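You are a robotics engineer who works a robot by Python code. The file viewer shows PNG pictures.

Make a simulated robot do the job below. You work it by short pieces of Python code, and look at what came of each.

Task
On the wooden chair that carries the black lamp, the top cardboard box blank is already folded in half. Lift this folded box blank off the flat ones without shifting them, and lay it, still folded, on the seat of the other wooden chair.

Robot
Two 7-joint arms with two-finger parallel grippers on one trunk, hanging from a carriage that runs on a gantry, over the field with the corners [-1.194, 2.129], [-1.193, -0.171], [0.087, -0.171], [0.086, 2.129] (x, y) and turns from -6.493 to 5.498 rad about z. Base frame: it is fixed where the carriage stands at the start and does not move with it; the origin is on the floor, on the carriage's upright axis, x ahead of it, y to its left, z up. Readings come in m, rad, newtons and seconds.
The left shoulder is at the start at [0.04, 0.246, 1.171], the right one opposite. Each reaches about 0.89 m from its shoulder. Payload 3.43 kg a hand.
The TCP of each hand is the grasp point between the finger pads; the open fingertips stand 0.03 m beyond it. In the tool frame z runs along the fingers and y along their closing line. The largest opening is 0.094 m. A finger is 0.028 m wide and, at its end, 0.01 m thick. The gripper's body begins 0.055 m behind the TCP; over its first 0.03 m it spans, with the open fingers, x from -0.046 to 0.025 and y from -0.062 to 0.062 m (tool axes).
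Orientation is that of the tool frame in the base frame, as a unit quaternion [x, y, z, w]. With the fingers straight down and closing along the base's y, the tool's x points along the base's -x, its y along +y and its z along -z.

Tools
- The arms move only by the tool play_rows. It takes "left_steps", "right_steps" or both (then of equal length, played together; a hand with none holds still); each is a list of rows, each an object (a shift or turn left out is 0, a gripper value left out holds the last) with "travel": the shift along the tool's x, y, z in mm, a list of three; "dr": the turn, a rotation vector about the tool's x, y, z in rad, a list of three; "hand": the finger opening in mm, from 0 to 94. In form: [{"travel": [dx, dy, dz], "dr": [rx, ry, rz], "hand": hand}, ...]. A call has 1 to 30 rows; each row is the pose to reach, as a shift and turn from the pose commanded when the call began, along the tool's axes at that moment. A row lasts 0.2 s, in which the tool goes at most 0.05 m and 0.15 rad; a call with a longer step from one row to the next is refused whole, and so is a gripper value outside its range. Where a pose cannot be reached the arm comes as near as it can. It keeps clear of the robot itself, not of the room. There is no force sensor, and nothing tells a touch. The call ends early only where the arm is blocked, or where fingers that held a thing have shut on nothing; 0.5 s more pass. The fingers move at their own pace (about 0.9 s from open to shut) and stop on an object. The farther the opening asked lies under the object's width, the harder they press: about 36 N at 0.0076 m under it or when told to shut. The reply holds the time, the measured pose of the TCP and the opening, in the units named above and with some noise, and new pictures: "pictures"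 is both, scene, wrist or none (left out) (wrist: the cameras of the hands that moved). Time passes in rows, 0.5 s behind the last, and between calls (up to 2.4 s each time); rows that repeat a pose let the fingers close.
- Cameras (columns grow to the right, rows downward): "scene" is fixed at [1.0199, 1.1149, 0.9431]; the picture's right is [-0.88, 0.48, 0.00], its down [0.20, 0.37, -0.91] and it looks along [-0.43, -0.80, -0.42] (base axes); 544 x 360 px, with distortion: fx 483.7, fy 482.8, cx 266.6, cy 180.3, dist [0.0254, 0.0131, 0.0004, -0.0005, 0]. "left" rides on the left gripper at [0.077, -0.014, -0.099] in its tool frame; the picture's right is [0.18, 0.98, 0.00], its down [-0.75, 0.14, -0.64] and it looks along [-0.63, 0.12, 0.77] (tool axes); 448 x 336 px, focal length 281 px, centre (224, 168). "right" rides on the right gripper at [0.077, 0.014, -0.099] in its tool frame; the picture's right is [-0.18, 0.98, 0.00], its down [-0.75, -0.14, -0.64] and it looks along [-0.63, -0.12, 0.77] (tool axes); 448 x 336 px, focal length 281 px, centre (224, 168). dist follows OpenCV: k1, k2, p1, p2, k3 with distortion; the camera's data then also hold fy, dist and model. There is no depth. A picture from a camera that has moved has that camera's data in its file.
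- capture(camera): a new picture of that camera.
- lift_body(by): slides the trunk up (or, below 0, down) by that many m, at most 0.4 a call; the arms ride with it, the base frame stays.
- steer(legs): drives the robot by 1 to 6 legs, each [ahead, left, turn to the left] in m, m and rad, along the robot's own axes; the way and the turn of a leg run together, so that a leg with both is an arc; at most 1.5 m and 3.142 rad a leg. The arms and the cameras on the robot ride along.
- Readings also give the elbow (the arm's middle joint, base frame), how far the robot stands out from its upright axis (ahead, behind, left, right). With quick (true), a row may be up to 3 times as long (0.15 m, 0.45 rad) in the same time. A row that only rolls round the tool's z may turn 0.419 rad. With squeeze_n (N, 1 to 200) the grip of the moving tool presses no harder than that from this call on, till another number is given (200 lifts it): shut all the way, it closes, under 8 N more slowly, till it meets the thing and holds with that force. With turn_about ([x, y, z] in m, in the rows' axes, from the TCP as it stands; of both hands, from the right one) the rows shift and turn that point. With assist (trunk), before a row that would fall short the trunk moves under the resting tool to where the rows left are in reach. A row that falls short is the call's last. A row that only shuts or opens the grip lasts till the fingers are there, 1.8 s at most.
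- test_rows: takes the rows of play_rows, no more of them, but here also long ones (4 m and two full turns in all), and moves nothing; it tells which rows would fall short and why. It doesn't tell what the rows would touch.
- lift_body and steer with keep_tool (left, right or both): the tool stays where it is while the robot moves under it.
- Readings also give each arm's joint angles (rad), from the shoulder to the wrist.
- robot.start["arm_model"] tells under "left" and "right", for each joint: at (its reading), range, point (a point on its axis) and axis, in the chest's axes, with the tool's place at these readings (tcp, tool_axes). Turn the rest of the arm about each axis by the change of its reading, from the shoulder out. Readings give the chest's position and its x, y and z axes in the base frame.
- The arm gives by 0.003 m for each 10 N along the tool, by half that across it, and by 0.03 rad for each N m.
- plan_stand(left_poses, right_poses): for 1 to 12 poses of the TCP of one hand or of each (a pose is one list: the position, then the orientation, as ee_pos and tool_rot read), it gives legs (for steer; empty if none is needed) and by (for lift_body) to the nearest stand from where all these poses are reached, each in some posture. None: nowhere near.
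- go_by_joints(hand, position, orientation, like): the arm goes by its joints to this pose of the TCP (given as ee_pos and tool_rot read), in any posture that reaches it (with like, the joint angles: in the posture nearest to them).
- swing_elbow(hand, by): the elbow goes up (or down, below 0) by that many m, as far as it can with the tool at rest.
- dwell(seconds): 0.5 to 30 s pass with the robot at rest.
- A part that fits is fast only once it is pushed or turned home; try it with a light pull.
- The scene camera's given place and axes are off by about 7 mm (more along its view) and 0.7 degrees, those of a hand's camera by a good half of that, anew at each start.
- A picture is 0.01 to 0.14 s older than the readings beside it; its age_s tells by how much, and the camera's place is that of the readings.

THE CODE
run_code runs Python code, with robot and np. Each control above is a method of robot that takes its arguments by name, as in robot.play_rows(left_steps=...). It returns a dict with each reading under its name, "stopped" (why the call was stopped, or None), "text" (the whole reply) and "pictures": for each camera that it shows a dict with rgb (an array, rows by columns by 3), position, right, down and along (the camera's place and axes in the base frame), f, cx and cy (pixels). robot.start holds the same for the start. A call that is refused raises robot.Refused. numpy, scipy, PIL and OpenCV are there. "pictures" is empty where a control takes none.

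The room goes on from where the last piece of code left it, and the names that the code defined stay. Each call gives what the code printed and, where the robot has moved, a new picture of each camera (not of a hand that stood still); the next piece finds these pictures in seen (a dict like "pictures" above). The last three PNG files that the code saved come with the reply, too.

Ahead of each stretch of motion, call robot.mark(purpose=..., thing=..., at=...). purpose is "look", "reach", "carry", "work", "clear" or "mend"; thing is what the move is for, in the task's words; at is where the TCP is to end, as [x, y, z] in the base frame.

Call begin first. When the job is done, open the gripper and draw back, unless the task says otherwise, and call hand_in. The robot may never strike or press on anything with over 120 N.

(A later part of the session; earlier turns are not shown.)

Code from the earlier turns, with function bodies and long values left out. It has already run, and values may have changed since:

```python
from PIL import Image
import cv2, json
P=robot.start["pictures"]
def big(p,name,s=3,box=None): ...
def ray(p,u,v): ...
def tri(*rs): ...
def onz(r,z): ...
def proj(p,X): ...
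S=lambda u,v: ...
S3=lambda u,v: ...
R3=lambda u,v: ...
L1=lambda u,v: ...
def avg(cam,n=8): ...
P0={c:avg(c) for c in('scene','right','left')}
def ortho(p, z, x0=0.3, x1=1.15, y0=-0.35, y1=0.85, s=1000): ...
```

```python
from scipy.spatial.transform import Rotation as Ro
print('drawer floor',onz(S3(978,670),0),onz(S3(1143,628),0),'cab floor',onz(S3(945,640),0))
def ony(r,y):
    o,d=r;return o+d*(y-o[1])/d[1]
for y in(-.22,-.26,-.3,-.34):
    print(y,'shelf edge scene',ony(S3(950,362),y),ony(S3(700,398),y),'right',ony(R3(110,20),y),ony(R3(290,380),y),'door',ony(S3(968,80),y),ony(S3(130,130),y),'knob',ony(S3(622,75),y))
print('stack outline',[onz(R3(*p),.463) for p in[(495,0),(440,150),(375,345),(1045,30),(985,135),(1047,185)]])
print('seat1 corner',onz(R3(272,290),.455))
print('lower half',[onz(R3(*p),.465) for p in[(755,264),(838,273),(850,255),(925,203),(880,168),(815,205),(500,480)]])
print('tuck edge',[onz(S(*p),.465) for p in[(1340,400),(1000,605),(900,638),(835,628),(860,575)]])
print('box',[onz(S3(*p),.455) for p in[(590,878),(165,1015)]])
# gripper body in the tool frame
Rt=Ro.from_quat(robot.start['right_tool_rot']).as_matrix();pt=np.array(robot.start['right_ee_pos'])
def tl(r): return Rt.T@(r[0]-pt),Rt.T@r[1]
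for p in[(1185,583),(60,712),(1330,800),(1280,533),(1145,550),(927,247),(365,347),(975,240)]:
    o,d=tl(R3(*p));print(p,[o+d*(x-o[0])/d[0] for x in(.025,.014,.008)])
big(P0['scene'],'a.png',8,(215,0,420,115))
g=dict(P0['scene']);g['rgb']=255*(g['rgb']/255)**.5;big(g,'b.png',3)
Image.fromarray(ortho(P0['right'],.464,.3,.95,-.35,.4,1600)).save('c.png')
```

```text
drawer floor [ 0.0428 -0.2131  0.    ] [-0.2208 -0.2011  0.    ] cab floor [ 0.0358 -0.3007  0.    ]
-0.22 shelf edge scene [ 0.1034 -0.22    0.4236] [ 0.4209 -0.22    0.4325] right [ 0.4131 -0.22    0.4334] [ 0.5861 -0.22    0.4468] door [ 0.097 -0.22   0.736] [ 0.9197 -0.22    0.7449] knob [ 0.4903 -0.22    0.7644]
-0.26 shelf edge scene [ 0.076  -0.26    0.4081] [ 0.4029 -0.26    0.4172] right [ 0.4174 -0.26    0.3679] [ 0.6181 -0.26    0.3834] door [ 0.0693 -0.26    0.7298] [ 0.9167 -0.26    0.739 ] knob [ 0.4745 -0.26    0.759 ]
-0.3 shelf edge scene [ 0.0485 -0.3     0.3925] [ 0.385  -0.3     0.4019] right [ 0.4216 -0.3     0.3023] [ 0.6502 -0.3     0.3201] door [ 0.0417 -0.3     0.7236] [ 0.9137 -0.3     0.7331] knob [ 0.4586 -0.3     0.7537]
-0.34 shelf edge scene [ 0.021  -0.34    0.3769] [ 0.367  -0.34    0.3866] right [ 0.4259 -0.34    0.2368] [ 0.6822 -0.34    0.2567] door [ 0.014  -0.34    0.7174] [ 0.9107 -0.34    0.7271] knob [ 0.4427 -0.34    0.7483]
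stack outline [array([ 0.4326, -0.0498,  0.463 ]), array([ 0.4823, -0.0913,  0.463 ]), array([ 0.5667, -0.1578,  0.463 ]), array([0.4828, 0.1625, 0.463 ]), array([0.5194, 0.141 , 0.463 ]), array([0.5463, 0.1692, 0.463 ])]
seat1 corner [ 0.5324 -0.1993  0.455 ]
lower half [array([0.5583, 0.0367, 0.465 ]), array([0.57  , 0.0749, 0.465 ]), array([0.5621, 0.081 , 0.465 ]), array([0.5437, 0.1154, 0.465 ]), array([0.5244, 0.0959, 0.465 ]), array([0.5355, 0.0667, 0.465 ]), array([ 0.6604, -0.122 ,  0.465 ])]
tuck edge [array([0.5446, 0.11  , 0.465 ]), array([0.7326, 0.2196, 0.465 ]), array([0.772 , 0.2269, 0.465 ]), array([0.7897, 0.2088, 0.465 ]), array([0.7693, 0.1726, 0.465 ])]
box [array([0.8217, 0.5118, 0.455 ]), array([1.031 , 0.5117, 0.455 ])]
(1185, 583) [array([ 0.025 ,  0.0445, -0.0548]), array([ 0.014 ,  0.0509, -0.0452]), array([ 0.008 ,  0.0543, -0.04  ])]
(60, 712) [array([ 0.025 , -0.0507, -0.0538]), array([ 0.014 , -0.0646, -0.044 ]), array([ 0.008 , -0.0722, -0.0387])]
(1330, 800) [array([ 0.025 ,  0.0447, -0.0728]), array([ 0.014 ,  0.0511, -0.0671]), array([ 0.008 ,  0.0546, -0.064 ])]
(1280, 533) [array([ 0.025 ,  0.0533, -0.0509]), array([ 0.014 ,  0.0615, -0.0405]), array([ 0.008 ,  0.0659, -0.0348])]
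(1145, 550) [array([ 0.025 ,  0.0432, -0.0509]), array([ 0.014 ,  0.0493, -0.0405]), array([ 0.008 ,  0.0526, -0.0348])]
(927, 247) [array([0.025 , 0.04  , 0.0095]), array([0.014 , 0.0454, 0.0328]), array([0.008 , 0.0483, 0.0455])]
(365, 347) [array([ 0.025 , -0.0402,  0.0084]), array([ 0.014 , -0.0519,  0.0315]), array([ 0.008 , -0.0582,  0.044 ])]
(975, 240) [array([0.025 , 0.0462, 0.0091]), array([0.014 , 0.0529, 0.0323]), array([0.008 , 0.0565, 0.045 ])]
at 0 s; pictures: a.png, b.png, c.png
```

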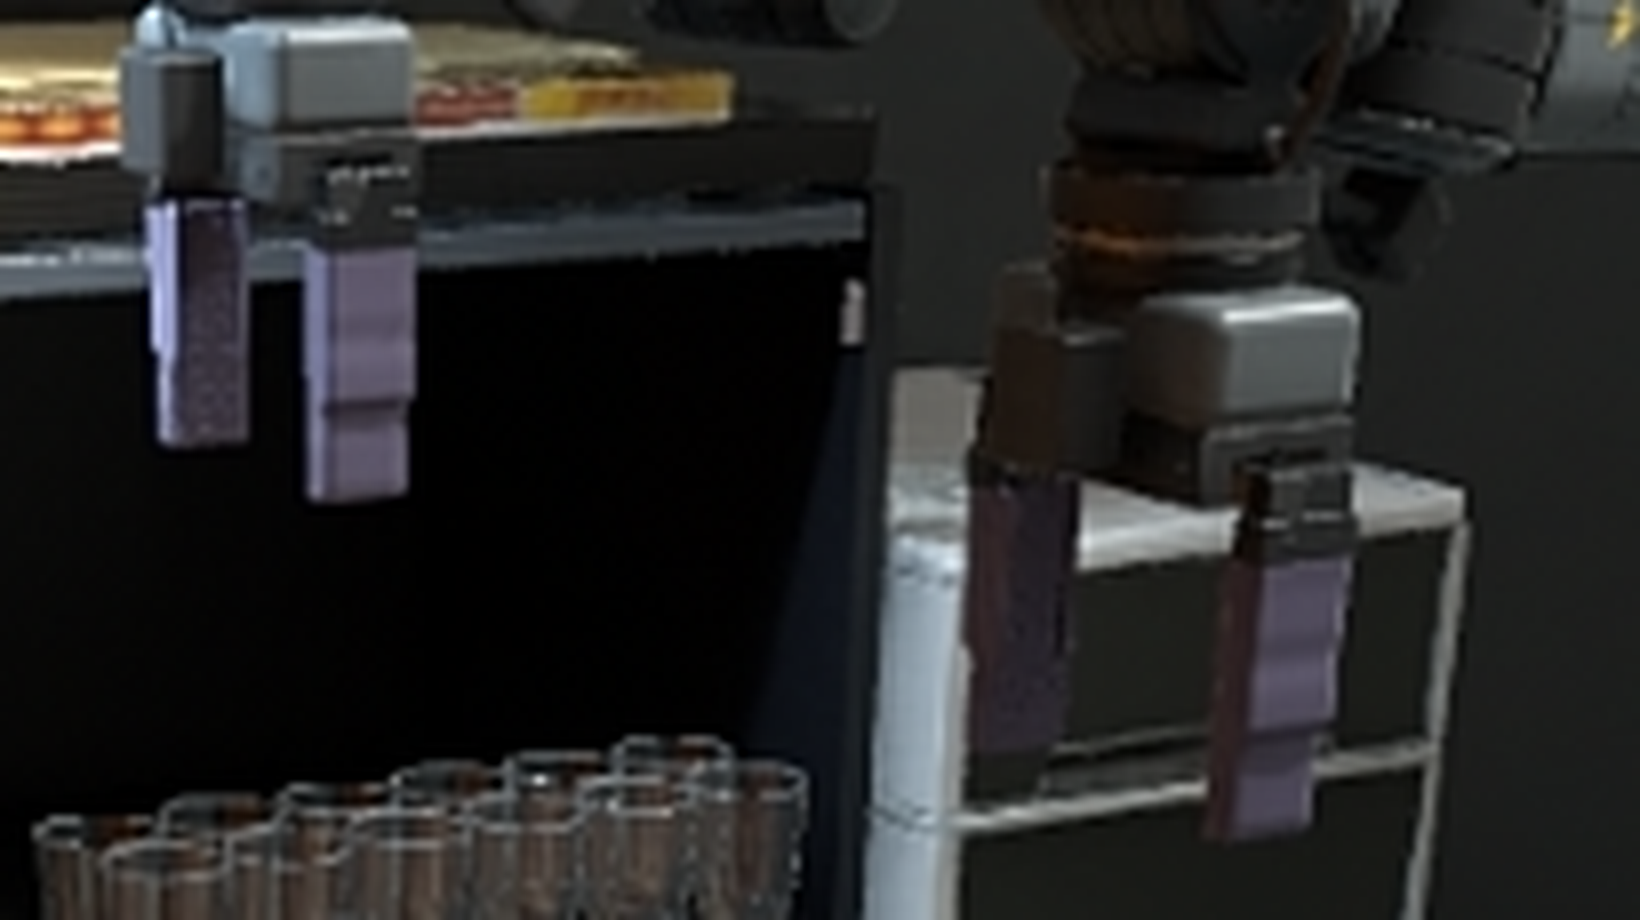

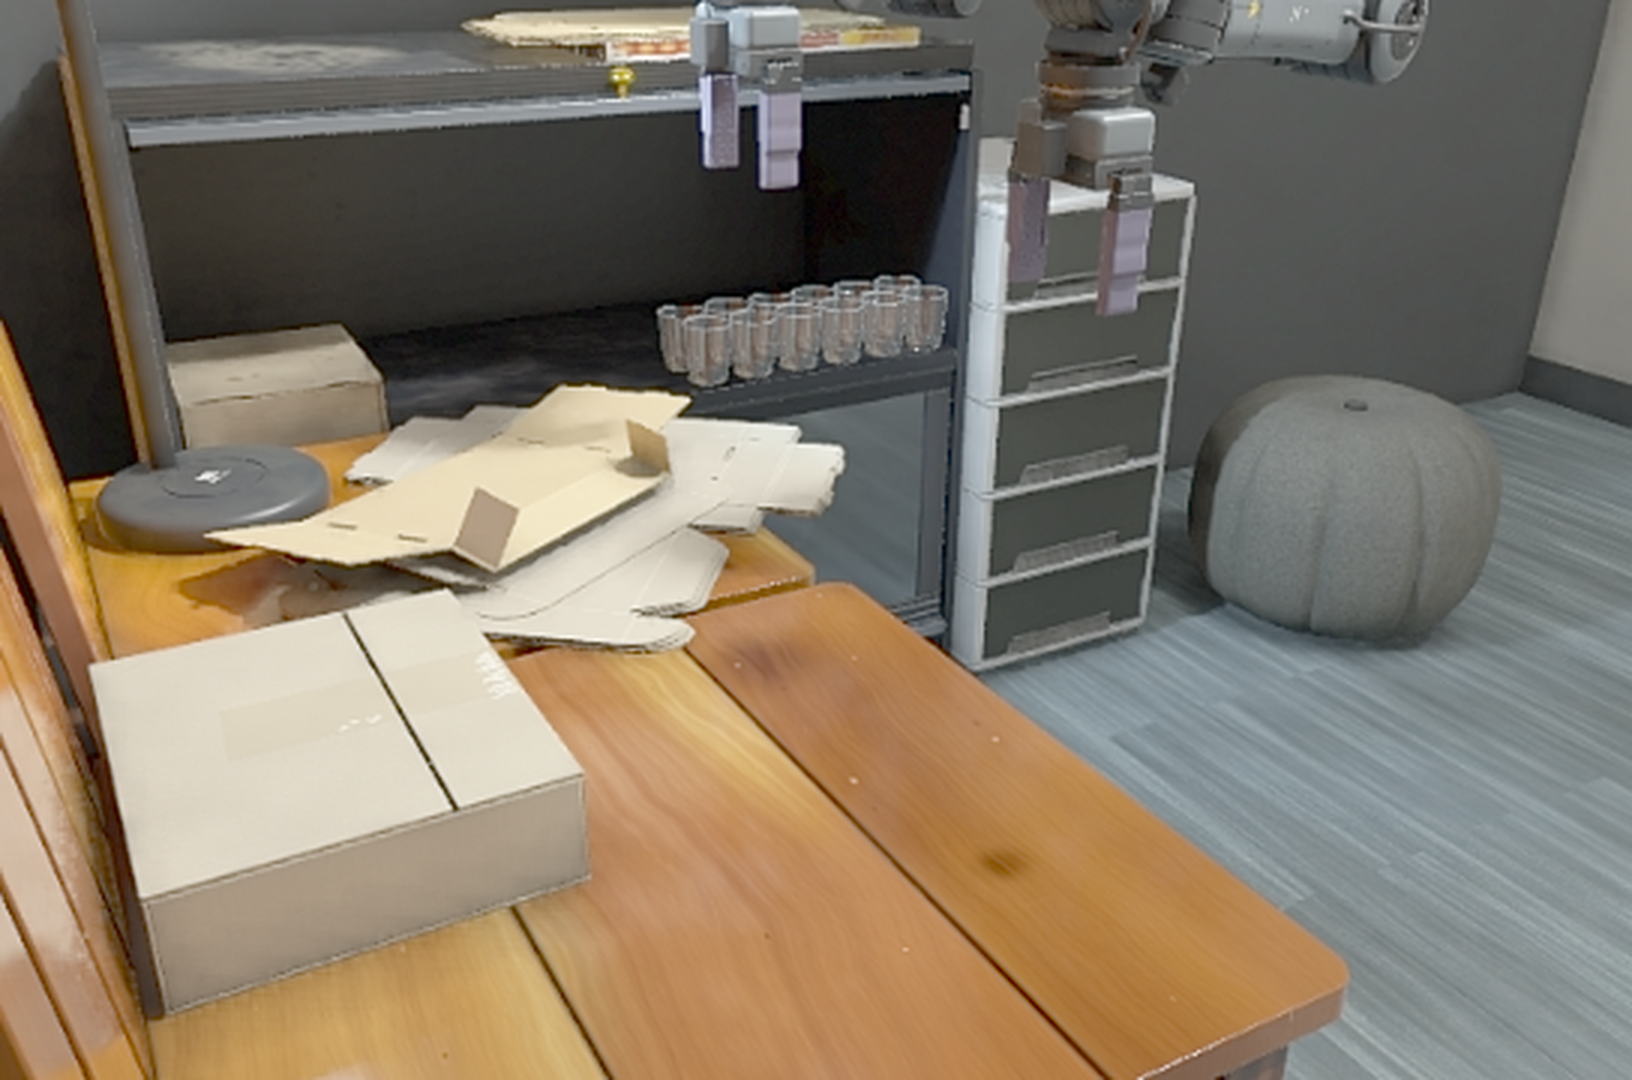

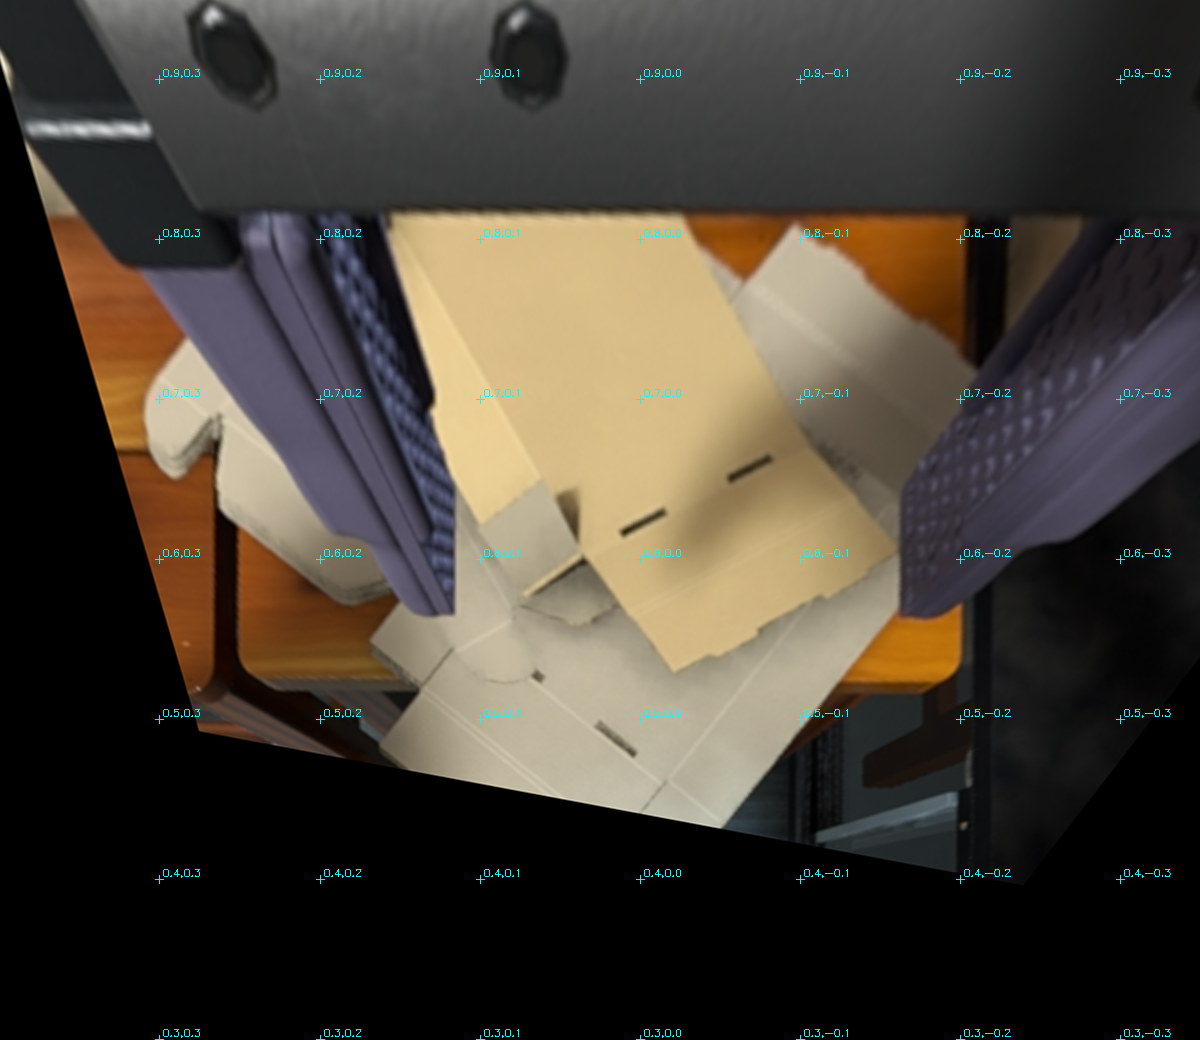

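```python
from scipy.optimize import least_squares
from scipy.spatial.transform import Slerp
AM=robot.start['arm_model']['right']
def fk(q,M=AM):
    R=np.eye(3);t=np.zeros(3);pts=[]
    for i in range(7):
        p=np.array(M['point'][i]);a=np.array(M['axis'][i]);pts.append(R@p+t)
        Ri=Ro.from_rotvec(a/np.linalg.norm(a)*(q[i]-M['at'][i])).as_matrix()
        t=R@(p-Ri@p)+t;R=R@Ri
    return R@np.array(M['tcp'])+t,R@np.array(M['tool_axes']).T,np.array(pts)
lo,hi=np.array(AM['range']).T
def ik(p,R,chest,q0,hd=0):
    C=Ro.from_euler('z',hd).as_matrix()
    def f(q):
        a,b,_=fk(q);return np.r_[(C@a+chest-p)*10,Ro.from_matrix(R.T@C@b).as_rotvec()*2,.02*(q-q0)]
    r=least_squares(f,np.clip(q0,lo+.03,hi-.03),bounds=(lo+.02,hi-.02))
    return r.x,np.linalg.norm(r.fun[:6]),fk(r.x)[2]@C.T+chest
def unit(v): v=np.array(v,float);return v/np.linalg.norm(v)
A=np.array([.5174,-.0171,.5084]);B=np.array([.5933,-.1478,.4924]);s1=np.array([.6144,-.0014,.4835]);s2=np.array([.6529,-.0675,.4749])
vf=unit(A-B);uf=(s1+s2)/2-(A+B)/2;print(np.linalg.norm(uf),uf@vf);uf=unit(uf-vf*(uf@vf));nf=np.cross(uf,vf);print(uf,vf,nf)
def grasp_R(uf,vf,nf,skew,extra):
    R=np.c_[vf,nf,uf]@Ro.from_euler('y',-np.radians(skew)).as_matrix()
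    return R@Ro.from_euler('x',np.radians(extra)).as_matrix()
Rg=grasp_R(uf,vf,nf,12,3);print(Rg)
pg=A-.045*vf+.025*uf+.010*nf;ppre=pg-.09*Rg[:,2];print(pg,ppre)
Rp=Ro.from_euler('z',np.radians(55)).as_matrix()@Rg;pp=np.array([.665,.37,.5])
p0=np.array(robot.start['right_ee_pos']);R0=Rt
def path(keys,n=6):
    out=[]
    for (a,Ra),(b,Rb) in zip(keys[:-1],keys[1:]):
        sl=Slerp([0,1],Ro.from_matrix([Ra,Rb]))
        out+=[(a+(b-a)*s,sl(s).as_matrix()) for s in np.linspace(0,1,n+1)[1:]]
    return out
up=np.array([0,0,.13])
keys=[(p0,R0),(ppre,Rg),(pg,Rg),(pg+up,Rg),(pp+up,Rp),(pp,Rp)]
for ch in[(.06,.25,.95),(0,.25,.9),(.06,.2,.97),(0,.18,1.05)]:
    q=np.array(AM['at']);print('chest',ch)
    for s in np.linspace(0,1,6): q,e,pts=ik(p0,R0,np.array([0,0,1.17])*(1-s)+np.array(ch)*s,q)
    for i,(p,R) in enumerate(path(keys)):
        q,e,pts=ik(p,R,np.array(ch),q)
        if i%6==5: print(q.round(2),round(e,3),'elbow',pts[3].round(3),'wrist',pts[5].round(3))
print(robot.plan_stand(right_poses=[list(p)+list(Ro.from_matrix(R).as_quat()) for p,R in keys[1:]])['text'])
```

```text
0.09425672389808594 -5.638731461783948e-05
[ 0.8304  0.5098 -0.2249] [-0.4994  0.86    0.1053] [0.247  0.0249 0.9687]
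[[-0.3158  0.2946  0.9019]
 [ 0.9471  0.0416  0.3181]
 [ 0.0562  0.9547 -0.2922]]
[ 0.5631 -0.0428  0.5077] [ 0.4819 -0.0714  0.534 ]
chest (0.06, 0.25, 0.95)
[ 1.3  -0.38  2.45  1.97  0.05 -1.9  -0.96] 0.002 elbow [0.404 0.111 0.841] wrist [ 0.311 -0.132  0.589]
[ 1.35 -0.38  2.5   1.75 -0.06 -1.65 -0.89] 0.0 elbow [0.408 0.113 0.854] wrist [ 0.392 -0.103  0.563]
[ 1.58 -0.38  2.55  2.   -0.69 -1.87 -0.25] 0.258 elbow [0.421 0.114 0.926] wrist [ 0.398 -0.137  0.685]
[ 0.6  -0.37  0.29  0.95 -1.2  -0.72  1.39] 0.0 elbow [0.305 0.118 0.704] wrist [0.616 0.195 0.686]
[ 0.79 -0.26  0.59  0.18 -0.89 -0.6   0.64] 0.002 elbow [0.354 0.075 0.735] wrist [0.616 0.195 0.556]
chest (0, 0.25, 0.9)
[ 0.8  -0.38  1.42  1.65  1.45 -1.99 -1.49] 0.487 elbow [0.277 0.101 0.676] wrist [ 0.341 -0.177  0.569]
[ 1.35 -0.32  2.17  1.6   1.33 -1.49 -1.94] 0.0 elbow [0.358 0.085 0.811] wrist [ 0.392 -0.103  0.563]
[ 1.91 -0.04  2.55  1.92  1.45 -0.97 -2.46] 0.094 elbow [0.369 0.    0.987] wrist [ 0.397 -0.099  0.701]
[ 1.53 -0.38  2.55  0.59  1.13 -0.51 -1.74] 0.041 elbow [0.36  0.114 0.86 ] wrist [0.621 0.193 0.684]
[ 1.08 -0.35  1.68  0.15  0.38 -0.95 -0.8 ] 0.002 elbow [0.329 0.091 0.743] wrist [0.616 0.195 0.556]
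chest (0.06, 0.2, 0.97)
[ 1.3  -0.38  2.55  1.91  0.14 -1.89 -1.14] 0.145 elbow [0.402 0.064 0.858] wrist [ 0.31  -0.144  0.576]
[ 1.29 -0.38  2.4   1.65  0.92 -1.6  -1.78] 0.003 elbow [0.403 0.06  0.858] wrist [ 0.392 -0.103  0.563]
[ 1.66 -0.38  2.47  2.    1.45 -1.37 -2.3 ] 0.288 elbow [0.423 0.062 0.975] wrist [ 0.405 -0.079  0.706]
[ 1.29 -0.38  2.55  0.35  1.05 -0.48 -1.74] 0.245 elbow [0.401 0.064 0.855] wrist [0.646 0.19  0.673]
[ 0.9  -0.38  1.52  0.06  0.04 -0.85 -0.58] 0.025 elbow [0.356 0.051 0.768] wrist [0.614 0.195 0.557]
chest (0, 0.18, 1.05)
[ 1.11 -0.2   2.42  1.38  1.35 -1.57 -2.28] 0.0 elbow [ 0.33  -0.017  0.879] wrist [ 0.311 -0.132  0.59 ]
[ 1.07 -0.38  2.52  1.22 -0.55 -1.29 -0.54] 0.0 elbow [0.31  0.043 0.875] wrist [ 0.392 -0.103  0.563]
[ 1.51 -0.38  2.53  1.68  0.73 -1.42 -1.65] 0.0 elbow [0.359 0.043 1.006] wrist [ 0.392 -0.103  0.693]
[ 0.97 -0.38  1.18  0.05 -0.24 -0.77 -0.07] 0.268 elbow [0.315 0.033 0.875] wrist [0.592 0.184 0.7  ]
[ 0.85 -0.38  1.48  0.05 -0.02 -0.66 -0.55] 0.866 elbow [0.288 0.031 0.838] wrist [0.538 0.177 0.62 ]
legs: [[0.0834, 0.225, 0.0]]
by: -0.4
at 0 s; pictures: scene
```

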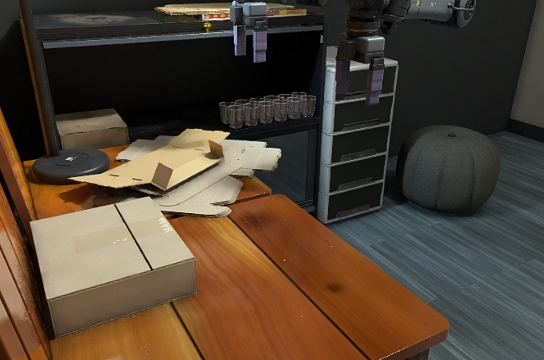

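```python
def ik(p,R,chest,q0,hd=0):
    C=Ro.from_euler('z',hd).as_matrix()
    def f(q):
        a,b,_=fk(q);return np.r_[(C@a+chest-p)*10,Ro.from_matrix(R.T@C@b).as_rotvec()*2,.01*(q-q0),.03*(q[1]-0.0)]
    r=least_squares(f,np.clip(q0,lo+.03,hi-.03),bounds=(lo+.02,hi-.02))
    return r.x,np.linalg.norm(r.fun[:6]),fk(r.x)[2]@C.T+chest
for ch,hd in[((.05,.22,.83),0),((.08,.22,.80),0),((.04,.2,.85),.3),((.0,.17,.85),.5)]:
    q=np.array(AM['at']);print('chest',ch,hd);ch=np.array(ch);c1=np.r_[ch[:2],1.17]
    for s in np.linspace(0,1,6): q,e,pts=ik(p0,R0,np.array([0,0,1.17])*(1-s)+c1*s,q,hd*s)
    print(q.round(2),round(e,3))
    for p,R in path([(p0,R0),(ppre+c1-ch,Rg)],12): q,e,pts=ik(p,R,c1,q,hd)
    q,e,pts=ik(ppre,Rg,ch,q,hd);print(q.round(2),round(e,3),'elbow',pts[3].round(3),'wrist',pts[5].round(3))
    for i,(p,R) in enumerate(path(keys[1:])):
        q,e,pts=ik(p,R,ch,q,hd)
        if i%6==5: print(q.round(2),round(e,3),'elbow',pts[3].round(3),'wrist',pts[5].round(3))
# check the scene camera on the finger tips
for h in('left','right'):
    R=Ro.from_quat(robot.start[h+'_tool_rot']).as_matrix();p=np.array(robot.start[h+'_ee_pos'])
    print(h,(proj(P0['scene'],[p+R@np.array(v) for v in[(.014,.057,.03),(-.014,.057,.03),(.014,-.047,.03),(-.014,-.047,.03)]])+.5-[215,0])*8)
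```

```text
chest (0.05, 0.22, 0.83) 0
[-0.01  0.02 -0.14  1.95  0.06 -1.94  0.08] 0.0
[ 0.19 -0.38  0.49  2.3   1.45 -1.99 -0.64] 0.488 elbow [0.179 0.086 0.521] wrist [ 0.332 -0.146  0.646]
[ 0.43 -0.38  0.61  1.96  1.45 -1.99 -0.79] 0.662 elbow [0.246 0.083 0.548] wrist [ 0.42  -0.156  0.619]
[ 0.41 -0.38  0.35  2.25  1.45 -1.87 -0.48] 0.213 elbow [0.245 0.09  0.55 ] wrist [ 0.397 -0.116  0.716]
[ 0.7  -0.38 -0.45  1.55  1.45 -1.99 -0.29] 1.4 elbow [0.312 0.112 0.612] wrist [0.547 0.179 0.793]
[ 0.59 -0.38 -0.36  1.42  1.45 -1.99 -0.54] 1.742 elbow [0.286 0.11  0.588] wrist [0.564 0.162 0.701]
chest (0.08, 0.22, 0.8) 0
[-0.1   0.02 -0.13  2.04  0.02 -1.94  0.11] 0.0
[ 0.11 -0.38  0.42  2.46  1.45 -1.99 -0.56] 0.386 elbow [0.182 0.088 0.486] wrist [ 0.326 -0.134  0.636]
[ 0.31 -0.38  0.48  2.16  1.45 -1.99 -0.66] 0.547 elbow [0.243 0.086 0.504] wrist [ 0.413 -0.14   0.616]
[ 0.35 -0.38  0.28  2.4   1.45 -1.85 -0.41] 0.053 elbow [0.257 0.092 0.512] wrist [ 0.393 -0.106  0.699]
[ 0.68 -0.38 -0.5   1.65  1.45 -1.99 -0.21] 1.209 elbow [0.336 0.114 0.578] wrist [0.553 0.186 0.779]
[ 0.55 -0.38 -0.42  1.53  1.45 -1.99 -0.46] 1.524 elbow [0.306 0.112 0.55 ] wrist [0.571 0.173 0.687]
chest (0.04, 0.2, 0.85) 0.3
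[-0.19  0.    0.14  2.13  0.08 -1.94  0.09] 0.0
[ 0.19 -0.38  0.83  2.41  1.45 -1.99 -0.67] 0.586 elbow [0.199 0.101 0.537] wrist [ 0.346 -0.138  0.656]
[ 1.45 -0.38  2.33  2.16  0.44 -1.81 -1.08] 0.0 elbow [0.424 0.171 0.789] wrist [ 0.392 -0.103  0.563]
[ 1.88 -0.35  2.55  2.44 -0.51 -1.81 -0.35] 0.0 elbow [0.425 0.165 0.924] wrist [ 0.392 -0.103  0.693]
[ 0.65 -0.38  0.55  1.35 -1.41 -0.93  1.73] 0.0 elbow [0.323 0.146 0.61 ] wrist [0.616 0.195 0.686]
[ 0.48  0.   -0.02  1.17 -1.01 -0.33  1.7 ] 0.0 elbow [0.326 0.031 0.564] wrist [0.616 0.195 0.556]
chest (0.0, 0.17, 0.85) 0.5
[-0.2  -0.01  0.29  2.14  0.15 -1.94  0.08] 0.0
[ 0.42 -0.38  1.21  2.36  1.45 -1.99 -0.85] 0.513 elbow [0.232 0.129 0.558] wrist [ 0.349 -0.141  0.637]
[ 1.58 -0.06  2.55  2.18  0.04 -1.8  -0.92] 0.0 elbow [0.449 0.139 0.826] wrist [ 0.392 -0.103  0.563]
[ 1.91 -0.11  2.55  2.45 -0.6  -1.81 -0.35] 0.0 elbow [0.432 0.147 0.938] wrist [ 0.392 -0.103  0.693]
[ 0.76 -0.35  0.87  1.35 -1.45 -1.06  1.64] 0.001 elbow [0.318 0.17  0.627] wrist [0.616 0.195 0.685]
[ 0.48  0.    0.3   1.15 -1.06 -0.44  1.6 ] 0.0 elbow [0.319 0.052 0.563] wrist [0.616 0.195 0.556]
left [[1346.9199  823.8698]
 [1262.7965  838.0623]
 [1101.2     735.1075]
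 [1020.8894  747.1974]]
right [[438.4634 482.0277]
 [356.5343 490.6794]
 [285.3526 426.5399]
 [207.3743 434.0433]]
at 0 s; pictures: none, as the robot has not moved
```

```python
ppre=pg-.085*Rg[:,2]+[0,0,.012]
for ch,hd in[((.07,.18,1.03),.45),((.075,.18,1.03),.35)]:
    q=np.array(AM['at']);print('chest',ch,hd);ch=np.array(ch);c1=np.r_[ch[:2],1.17];C=Ro.from_euler('z',hd).as_matrix()
    for s in np.linspace(0,1,6): q,e,pts=ik(p0,R0,np.array([0,0,1.17])*(1-s)+c1*s,q,hd*s)
    print(q.round(2),round(e,3));qa=q
    q,e,pts=ik(ppre,Rg,ch,np.array([-.3,0,.3,1.6,0,0,1.]),hd);print(q.round(2),round(e,3),'elbow',pts[3].round(3),'wrist',pts[5].round(3));qb=q
    for s in np.linspace(0,1,6):
        a,b,pts=fk(qa+(qb-qa)*s);a=C@a+ch;b=C@b;pts=pts@C.T+ch
        print('   tcp',a.round(3),'lowtip',min((a+b@[0,y,.03])[2] for y in(-.06,.06)).round(3),'wrist',pts[5].round(3),'elbow',pts[3].round(3))
    for i,(p,R) in enumerate(path(keys[1:])):
        q,e,pts=ik(p,R,ch,q,hd)
        if i%6==5: print(q.round(2),round(e,3),'elbow',pts[3].round(3),'wrist',pts[5].round(3))
```

```text
chest (0.07, 0.18, 1.03) 0.45
[-0.39 -0.02  0.19  2.29  0.18 -1.9   0.1 ] 0.0
[-0.84 -0.03  0.46  1.91 -0.31  0.22  1.81] 0.0 elbow [ 0.005 -0.13   0.782] wrist [ 0.315 -0.13   0.6  ]
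   tcp [0.463 0.015 0.603] lowtip 0.572 wrist [0.463 0.015 0.793] elbow [ 0.122 -0.068  0.705]
   tcp [ 0.501 -0.014  0.563] lowtip 0.532 wrist [ 0.449 -0.006  0.746] elbow [ 0.096 -0.082  0.716]
   tcp [ 0.525 -0.035  0.539] lowtip 0.498 wrist [ 0.428 -0.031  0.701] elbow [ 0.072 -0.095  0.729]
   tcp [ 0.532 -0.049  0.527] lowtip 0.474 wrist [ 0.398 -0.061  0.661] elbow [ 0.048 -0.107  0.744]
   tcp [ 0.519 -0.058  0.529] lowtip 0.465 wrist [ 0.36  -0.094  0.627] elbow [ 0.026 -0.119  0.762]
   tcp [ 0.486 -0.07   0.545] lowtip 0.479 wrist [ 0.315 -0.13   0.6  ] elbow [ 0.005 -0.13   0.782]
[-0.58  0.01  0.45  1.7  -0.33  0.15  1.74] 0.0 elbow [ 0.074 -0.109  0.731] wrist [ 0.392 -0.103  0.563]
[-0.71  0.    0.52  2.14 -0.37 -0.12  1.93] 0.0 elbow [ 0.04  -0.126  0.756] wrist [ 0.392 -0.103  0.693]
[ 0.28  0.01  0.11  1.29 -0.96 -0.32  1.62] 0.0 elbow [0.328 0.025 0.714] wrist [0.616 0.195 0.686]
[ 0.45  0.02  0.12  0.63 -0.89 -0.02  1.21] 0.0 elbow [0.375 0.041 0.738] wrist [0.616 0.195 0.556]
chest (0.075, 0.18, 1.03) 0.35
[-0.33 -0.    0.11  2.24  0.09 -1.92  0.16] 0.0
[-0.77 -0.01  0.43  1.9  -0.38  0.17  1.76] 0.0 elbow [-0.002 -0.119  0.766] wrist [ 0.315 -0.13   0.6  ]
   tcp [0.463 0.015 0.602] lowtip 0.572 wrist [0.463 0.015 0.792] elbow [ 0.122 -0.067  0.699]
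   tcp [ 0.5   -0.009  0.563] lowtip 0.53 wrist [ 0.449 -0.007  0.746] elbow [ 0.096 -0.078  0.708]
   tcp [ 0.523 -0.029  0.538] lowtip 0.496 wrist [ 0.427 -0.033  0.702] elbow [ 0.07  -0.089  0.719]
   tcp [ 0.529 -0.043  0.527] lowtip 0.472 wrist [ 0.397 -0.063  0.662] elbow [ 0.045 -0.1    0.732]
   tcp [ 0.517 -0.055  0.529] lowtip 0.464 wrist [ 0.36  -0.095  0.627] elbow [ 0.021 -0.11   0.748]
   tcp [ 0.486 -0.07   0.545] lowtip 0.479 wrist [ 0.315 -0.13   0.6  ] elbow [-0.002 -0.119  0.766]
[-0.51  0.01  0.41  1.68 -0.39  0.11  1.68] 0.0 elbow [ 0.07  -0.099  0.72 ] wrist [ 0.392 -0.103  0.563]
[-0.62  0.    0.47  2.12 -0.44 -0.17  1.87] 0.0 elbow [ 0.038 -0.111  0.738] wrist [ 0.392 -0.103  0.693]
[ 0.35 -0.01 -0.03  1.21 -0.92 -0.28  1.62] 0.0 elbow [0.333 0.015 0.722] wrist [0.616 0.195 0.686]
[ 0.58  0.01 -0.16  0.45 -0.82  0.15  1.29] 0.0 elbow [0.394 0.037 0.763] wrist [0.616 0.195 0.556]
at 0 s; pictures: none, as the robot has not moved
```

```python
def ypR(yaw,pitch,roll):
    # tool z ahead (pitch>0: down), tool y up, tool x left; roll>0: left side up
    return Ro.from_euler('ZYX',[yaw,pitch,roll],degrees=True).as_matrix()@np.array([[0,0,1],[1,0,0],[0,1,0.]])
def show(r):
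    print('stopped',r['stopped'])
    for k in('t','right_ee_pos','right_tool_rot','right_gripper_width','right_joint angles','right_elbow','left_ee_pos','robot x, y, heading','chest position'): print(k,r[k])
ppre=np.array([.475,-.055,.56]);Rpre=ypR(12,20,3)
robot.mark(purpose='reach',thing='folded box blank',at=[float(v) for v in pg])
r=robot.steer(legs=[[.105,.18,.4]],keep_tool='right');show(r)
```

```text
stopped None
t 3.0
right_ee_pos [0.4628, 0.013, 0.7416]
right_tool_rot [-0.002, 1.0, 0.0, 0.001]
right_gripper_width 0.0939
right_joint angles [-0.066, 0.042, -0.229, 2.014, 0.072, -1.939, 0.38]
right_elbow [0.1472, -0.1354, 0.8308]
left_ee_pos [0.3231, 0.4722, 0.6926]
robot x, y, heading [0.0482, 0.1022, 0.216]
chest position [0.0455, 0.1011, 1.171]
at 3 s; pictures: scene, left
```

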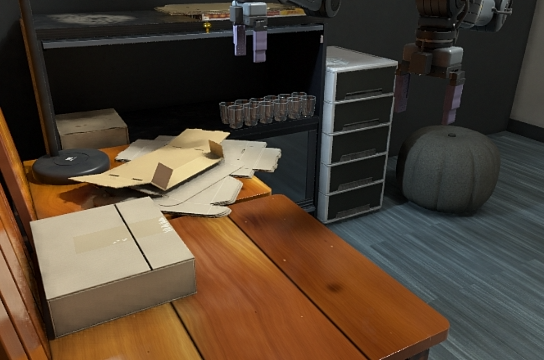

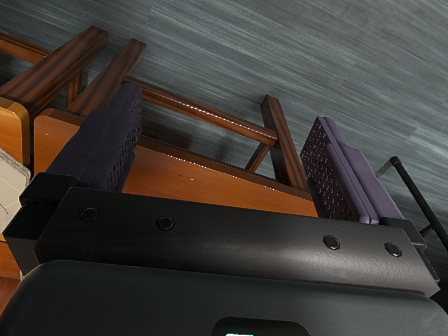

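```python
print(r['text'])
PL1=avg('left');g=dict(PL1);g['rgb']=255*(g['rgb']/255)**.6;big(g,'a.png',3)
g=dict(P0['left']);g['rgb']=255*(g['rgb']/255)**.6;big(g,'b.png',3)
print(onz(ray(PL1,388,160),0),onz(ray(PL1,447,250),0))
```

```text
t: 3.0
left_ee_pos: [0.3231, 0.4722, 0.6926]
left_tool_rot: [-0.11, 0.994, 0.0, 0.0]
left_gripper_width: 0.0939
left_joint angles: [-0.199, -0.11, 0.269, 2.014, -0.223, -1.798, -0.066]
left_elbow: [0.0013, 0.3141, 0.8343]
right_ee_pos: [0.4628, 0.013, 0.7416]
right_tool_rot: [-0.002, 1.0, 0.0, 0.001]
right_gripper_width: 0.0939
right_joint angles: [-0.066, 0.042, -0.229, 2.014, 0.072, -1.939, 0.38]
right_elbow: [0.1472, -0.1354, 0.8308]
trunk travel left (down, up): [-0.404, 0.377]
robot x, y, heading: [0.0482, 0.1022, 0.216]
stands out: [0.436, 0.094, 0.365, 0.313]
chest position: [0.0455, 0.1011, 1.171]
chest axes: [[0.9761, 0.2174, 0.0], [-0.2174, 0.9761, -0.0003], [0.0, 0.0003, 1.0]]
cut short: leg 1
[0.5907 1.2267 0.    ] [0.9064 1.8996 0.    ]
at 3 s; pictures: a.png, b.png
```

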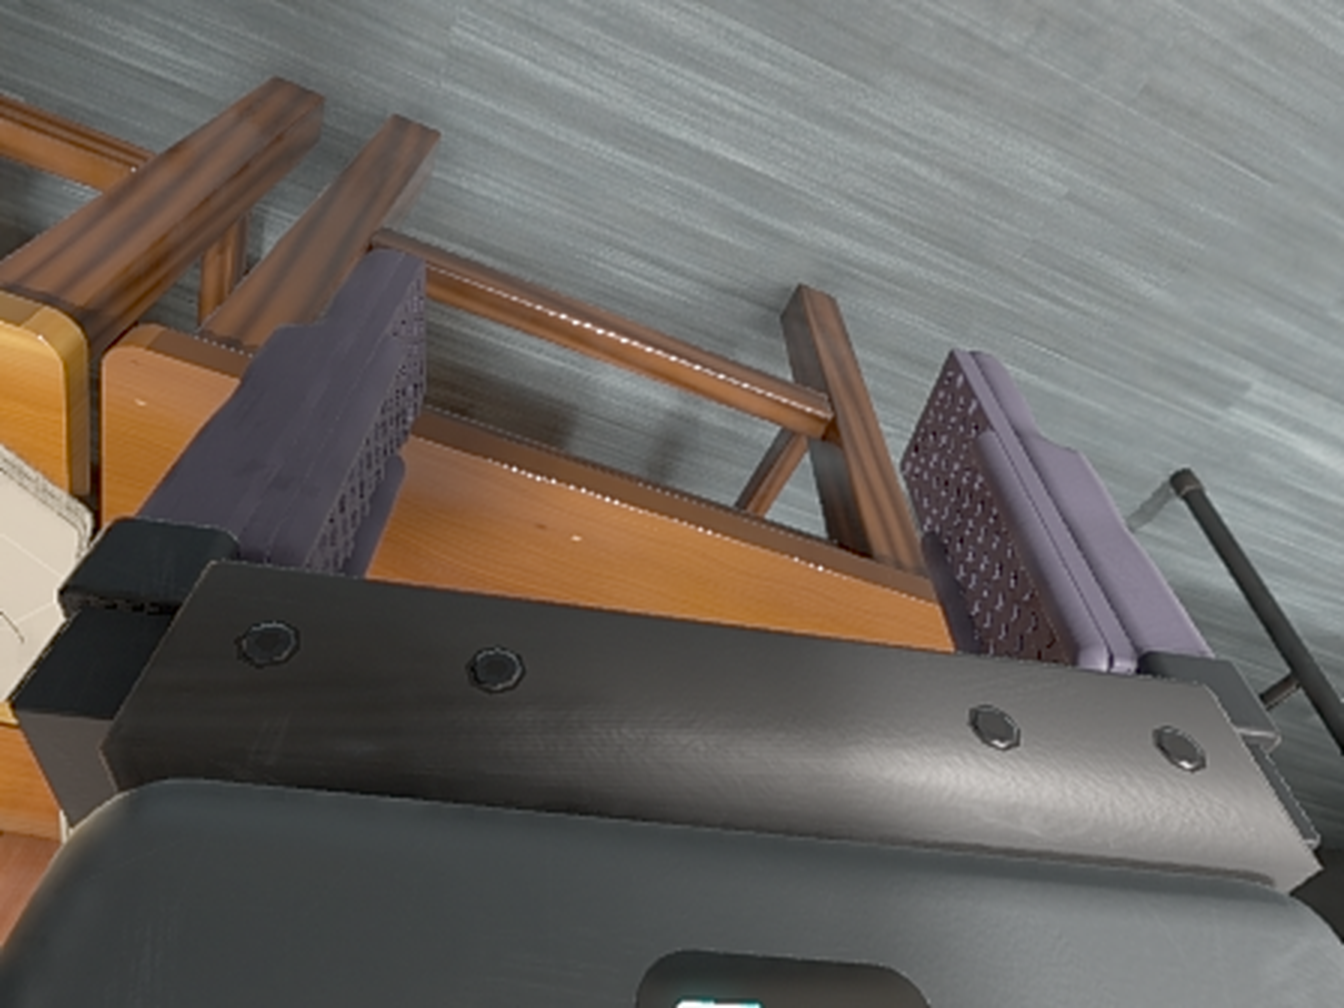

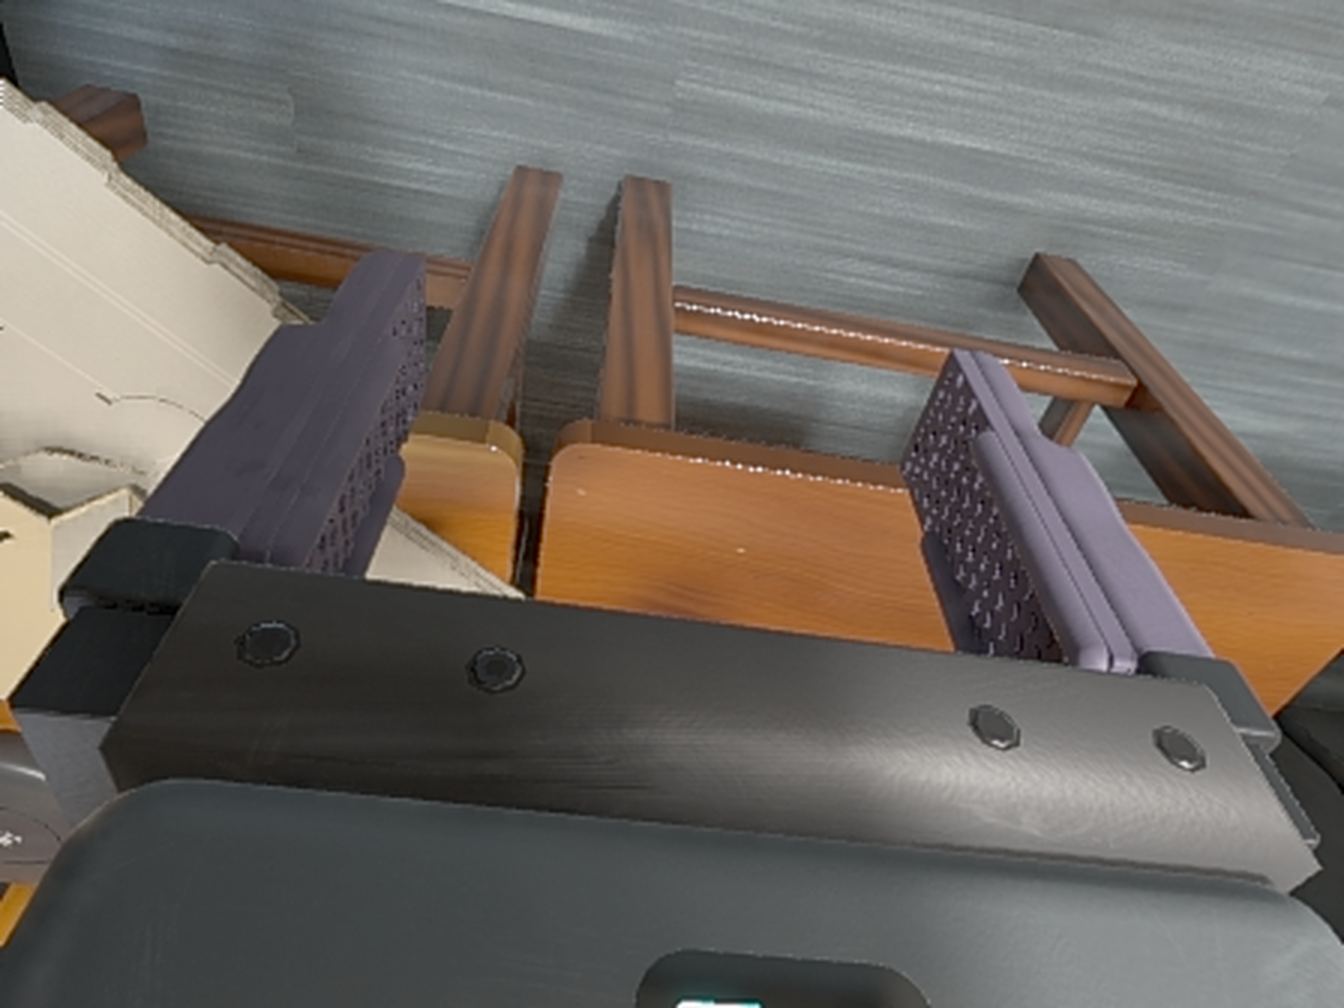

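```python
ch=np.array(r['chest position']);hd=r['robot x, y, heading'][2];C=Ro.from_euler('z',hd).as_matrix()
qa=np.array(r['right_joint angles'])
DZ=.15
qb,e,pts=ik(ppre+[0,0,DZ],Rpre,ch,np.array([-.6,-.1,.3,1.8,-.3,0,1.7]),hd);print(qb.round(2),e)
ok=e<.01
for s in np.linspace(0,1,6):
    a,b,pts=fk(qa+(qb-qa)*s);a=C@a+ch;b=C@b;pts=pts@C.T+ch
    print('   tcp',a.round(3),'wrist',pts[5].round(3),'elbow',pts[3].round(3),'cam',(a+b@[.077,.014,-.099]).round(3))
    ok&=a[2]>.62 and pts[5][1]>-.11 and pts[3][1]>-.18
print(ok)
if ok:
    r=robot.go_by_joints(hand='right',position=[float(v) for v in ppre+[0,0,DZ]],orientation=[float(v) for v in Ro.from_matrix(Rpre).as_quat()],like=[float(v) for v in qb]);show(r)
```

```text
[-0.65 -0.05  0.03  2.   -0.04 -0.14  1.59] 4.8409307368850285e-05
   tcp [0.462 0.012 0.742] wrist [0.462 0.012 0.932] elbow [ 0.147 -0.136  0.831] cam [0.385 0.026 0.841]
   tcp [0.482 0.013 0.71 ] wrist [ 0.439 -0.007  0.894] elbow [ 0.108 -0.14   0.832] cam [0.391 0.038 0.794]
   tcp [0.495 0.007 0.691] wrist [ 0.411 -0.026  0.859] elbow [ 0.069 -0.143  0.838] cam [0.398 0.044 0.762]
   tcp [ 0.5   -0.007  0.686] wrist [ 0.379 -0.047  0.826] elbow [ 0.031 -0.147  0.848] cam [0.401 0.04  0.748]
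   tcp [ 0.494 -0.028  0.693] wrist [ 0.342 -0.069  0.798] elbow [-0.006 -0.15   0.863] cam [0.395 0.026 0.748]
   tcp [ 0.475 -0.055  0.71 ] wrist [ 0.3   -0.092  0.775] elbow [-0.041 -0.153  0.882] cam [0.374 0.001 0.761]
True
stopped None
t 6.0
right_ee_pos [0.4743, -0.0557, 0.7088]
right_tool_rot [0.532, 0.623, 0.456, 0.347]
right_gripper_width 0.0939
right_joint angles [-0.649, -0.052, 0.035, 2.005, -0.044, -0.136, 1.597]
right_elbow [-0.0434, -0.1537, 0.8859]
left_ee_pos [0.323, 0.4726, 0.6927]
robot x, y, heading [0.0482, 0.1023, 0.216]
chest position [0.0455, 0.1013, 1.1713]
at 6 s; pictures: scene, right
```

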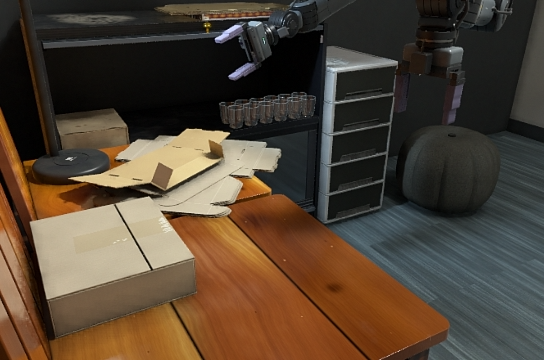

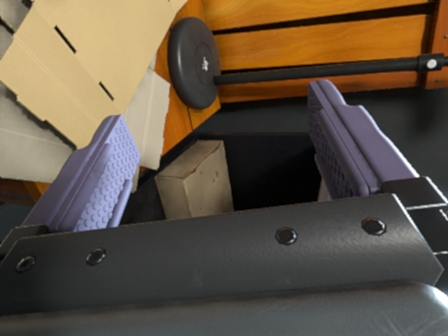

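```python
PR1=avg('right');PS1=avg('scene');r1=r
def leg_to(r,x,y,h):
    x0,y0,h0=r['robot x, y, heading'];dh=h-h0;a=h0+dh/2;k=1 if abs(dh)<1e-6 else (dh/2)/np.sin(dh/2)
    d=np.array([x-x0,y-y0]);return [float(k*(d@[np.cos(a),np.sin(a)])),float(k*(d@[-np.sin(a),np.cos(a)])),float(dh)]
r=robot.steer(legs=[leg_to(r,.072,.2,.4)],keep_tool='right');print(r['text'])
if r['stopped'] is None and r['right_elbow'][1]>-.135:
    r=robot.lift_body(by=-DZ);show(r)
PR2=avg('right');PS2=avg('scene');r2=r
def rot(p,name,s=3):
    im=Image.fromarray(np.asarray(p['rgb']).astype(np.uint8));im.resize((im.width*s,im.height*s),Image.LANCZOS).transpose(Image.ROTATE_90).save(name)
big(PR1,'a.png',3);big(PR2,'b.png',3);big(PS2,'c.png',5,(40,40,380,240))
```

```text
t: 8.8
left_ee_pos: [0.2759, 0.6136, 0.6931]
left_tool_rot: [-0.198, 0.98, -0.001, 0.001]
left_gripper_width: 0.0939
left_joint angles: [-0.199, -0.11, 0.269, 2.014, -0.223, -1.799, -0.066]
left_elbow: [-0.0118, 0.4008, 0.8346]
right_ee_pos: [0.4757, -0.0582, 0.7103]
right_tool_rot: [0.532, 0.624, 0.453, 0.35]
right_gripper_width: 0.0939
right_joint angles: [-0.916, 0.026, 0.312, 2.059, -0.072, 0.054, 1.869]
right_elbow: [-0.0205, -0.1263, 0.9414]
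trunk travel left (down, up): [-0.404, 0.377]
robot x, y, heading: [0.074, 0.1966, 0.396]
stands out: [0.395, 0.284, 0.365, 0.429]
chest position: [0.0712, 0.1973, 1.17]
chest axes: [[0.9216, 0.388, -0.0001], [-0.388, 0.9216, -0.0005], [-0.0001, 0.0005, 1.0]]
stopped None
t 11.2
right_ee_pos [0.4754, -0.0564, 0.5616]
right_tool_rot [0.533, 0.624, 0.453, 0.349]
right_gripper_width 0.0939
right_joint angles [-0.916, 0.028, 0.312, 2.059, -0.072, 0.054, 1.871]
right_elbow [-0.0212, -0.127, 0.789]
left_ee_pos [0.2749, 0.6138, 0.5438]
robot x, y, heading [0.074, 0.1968, 0.396]
chest position [0.0705, 0.1979, 1.0213]
at 11 s; pictures: scene, right, left, a.png, b.png, c.png
```

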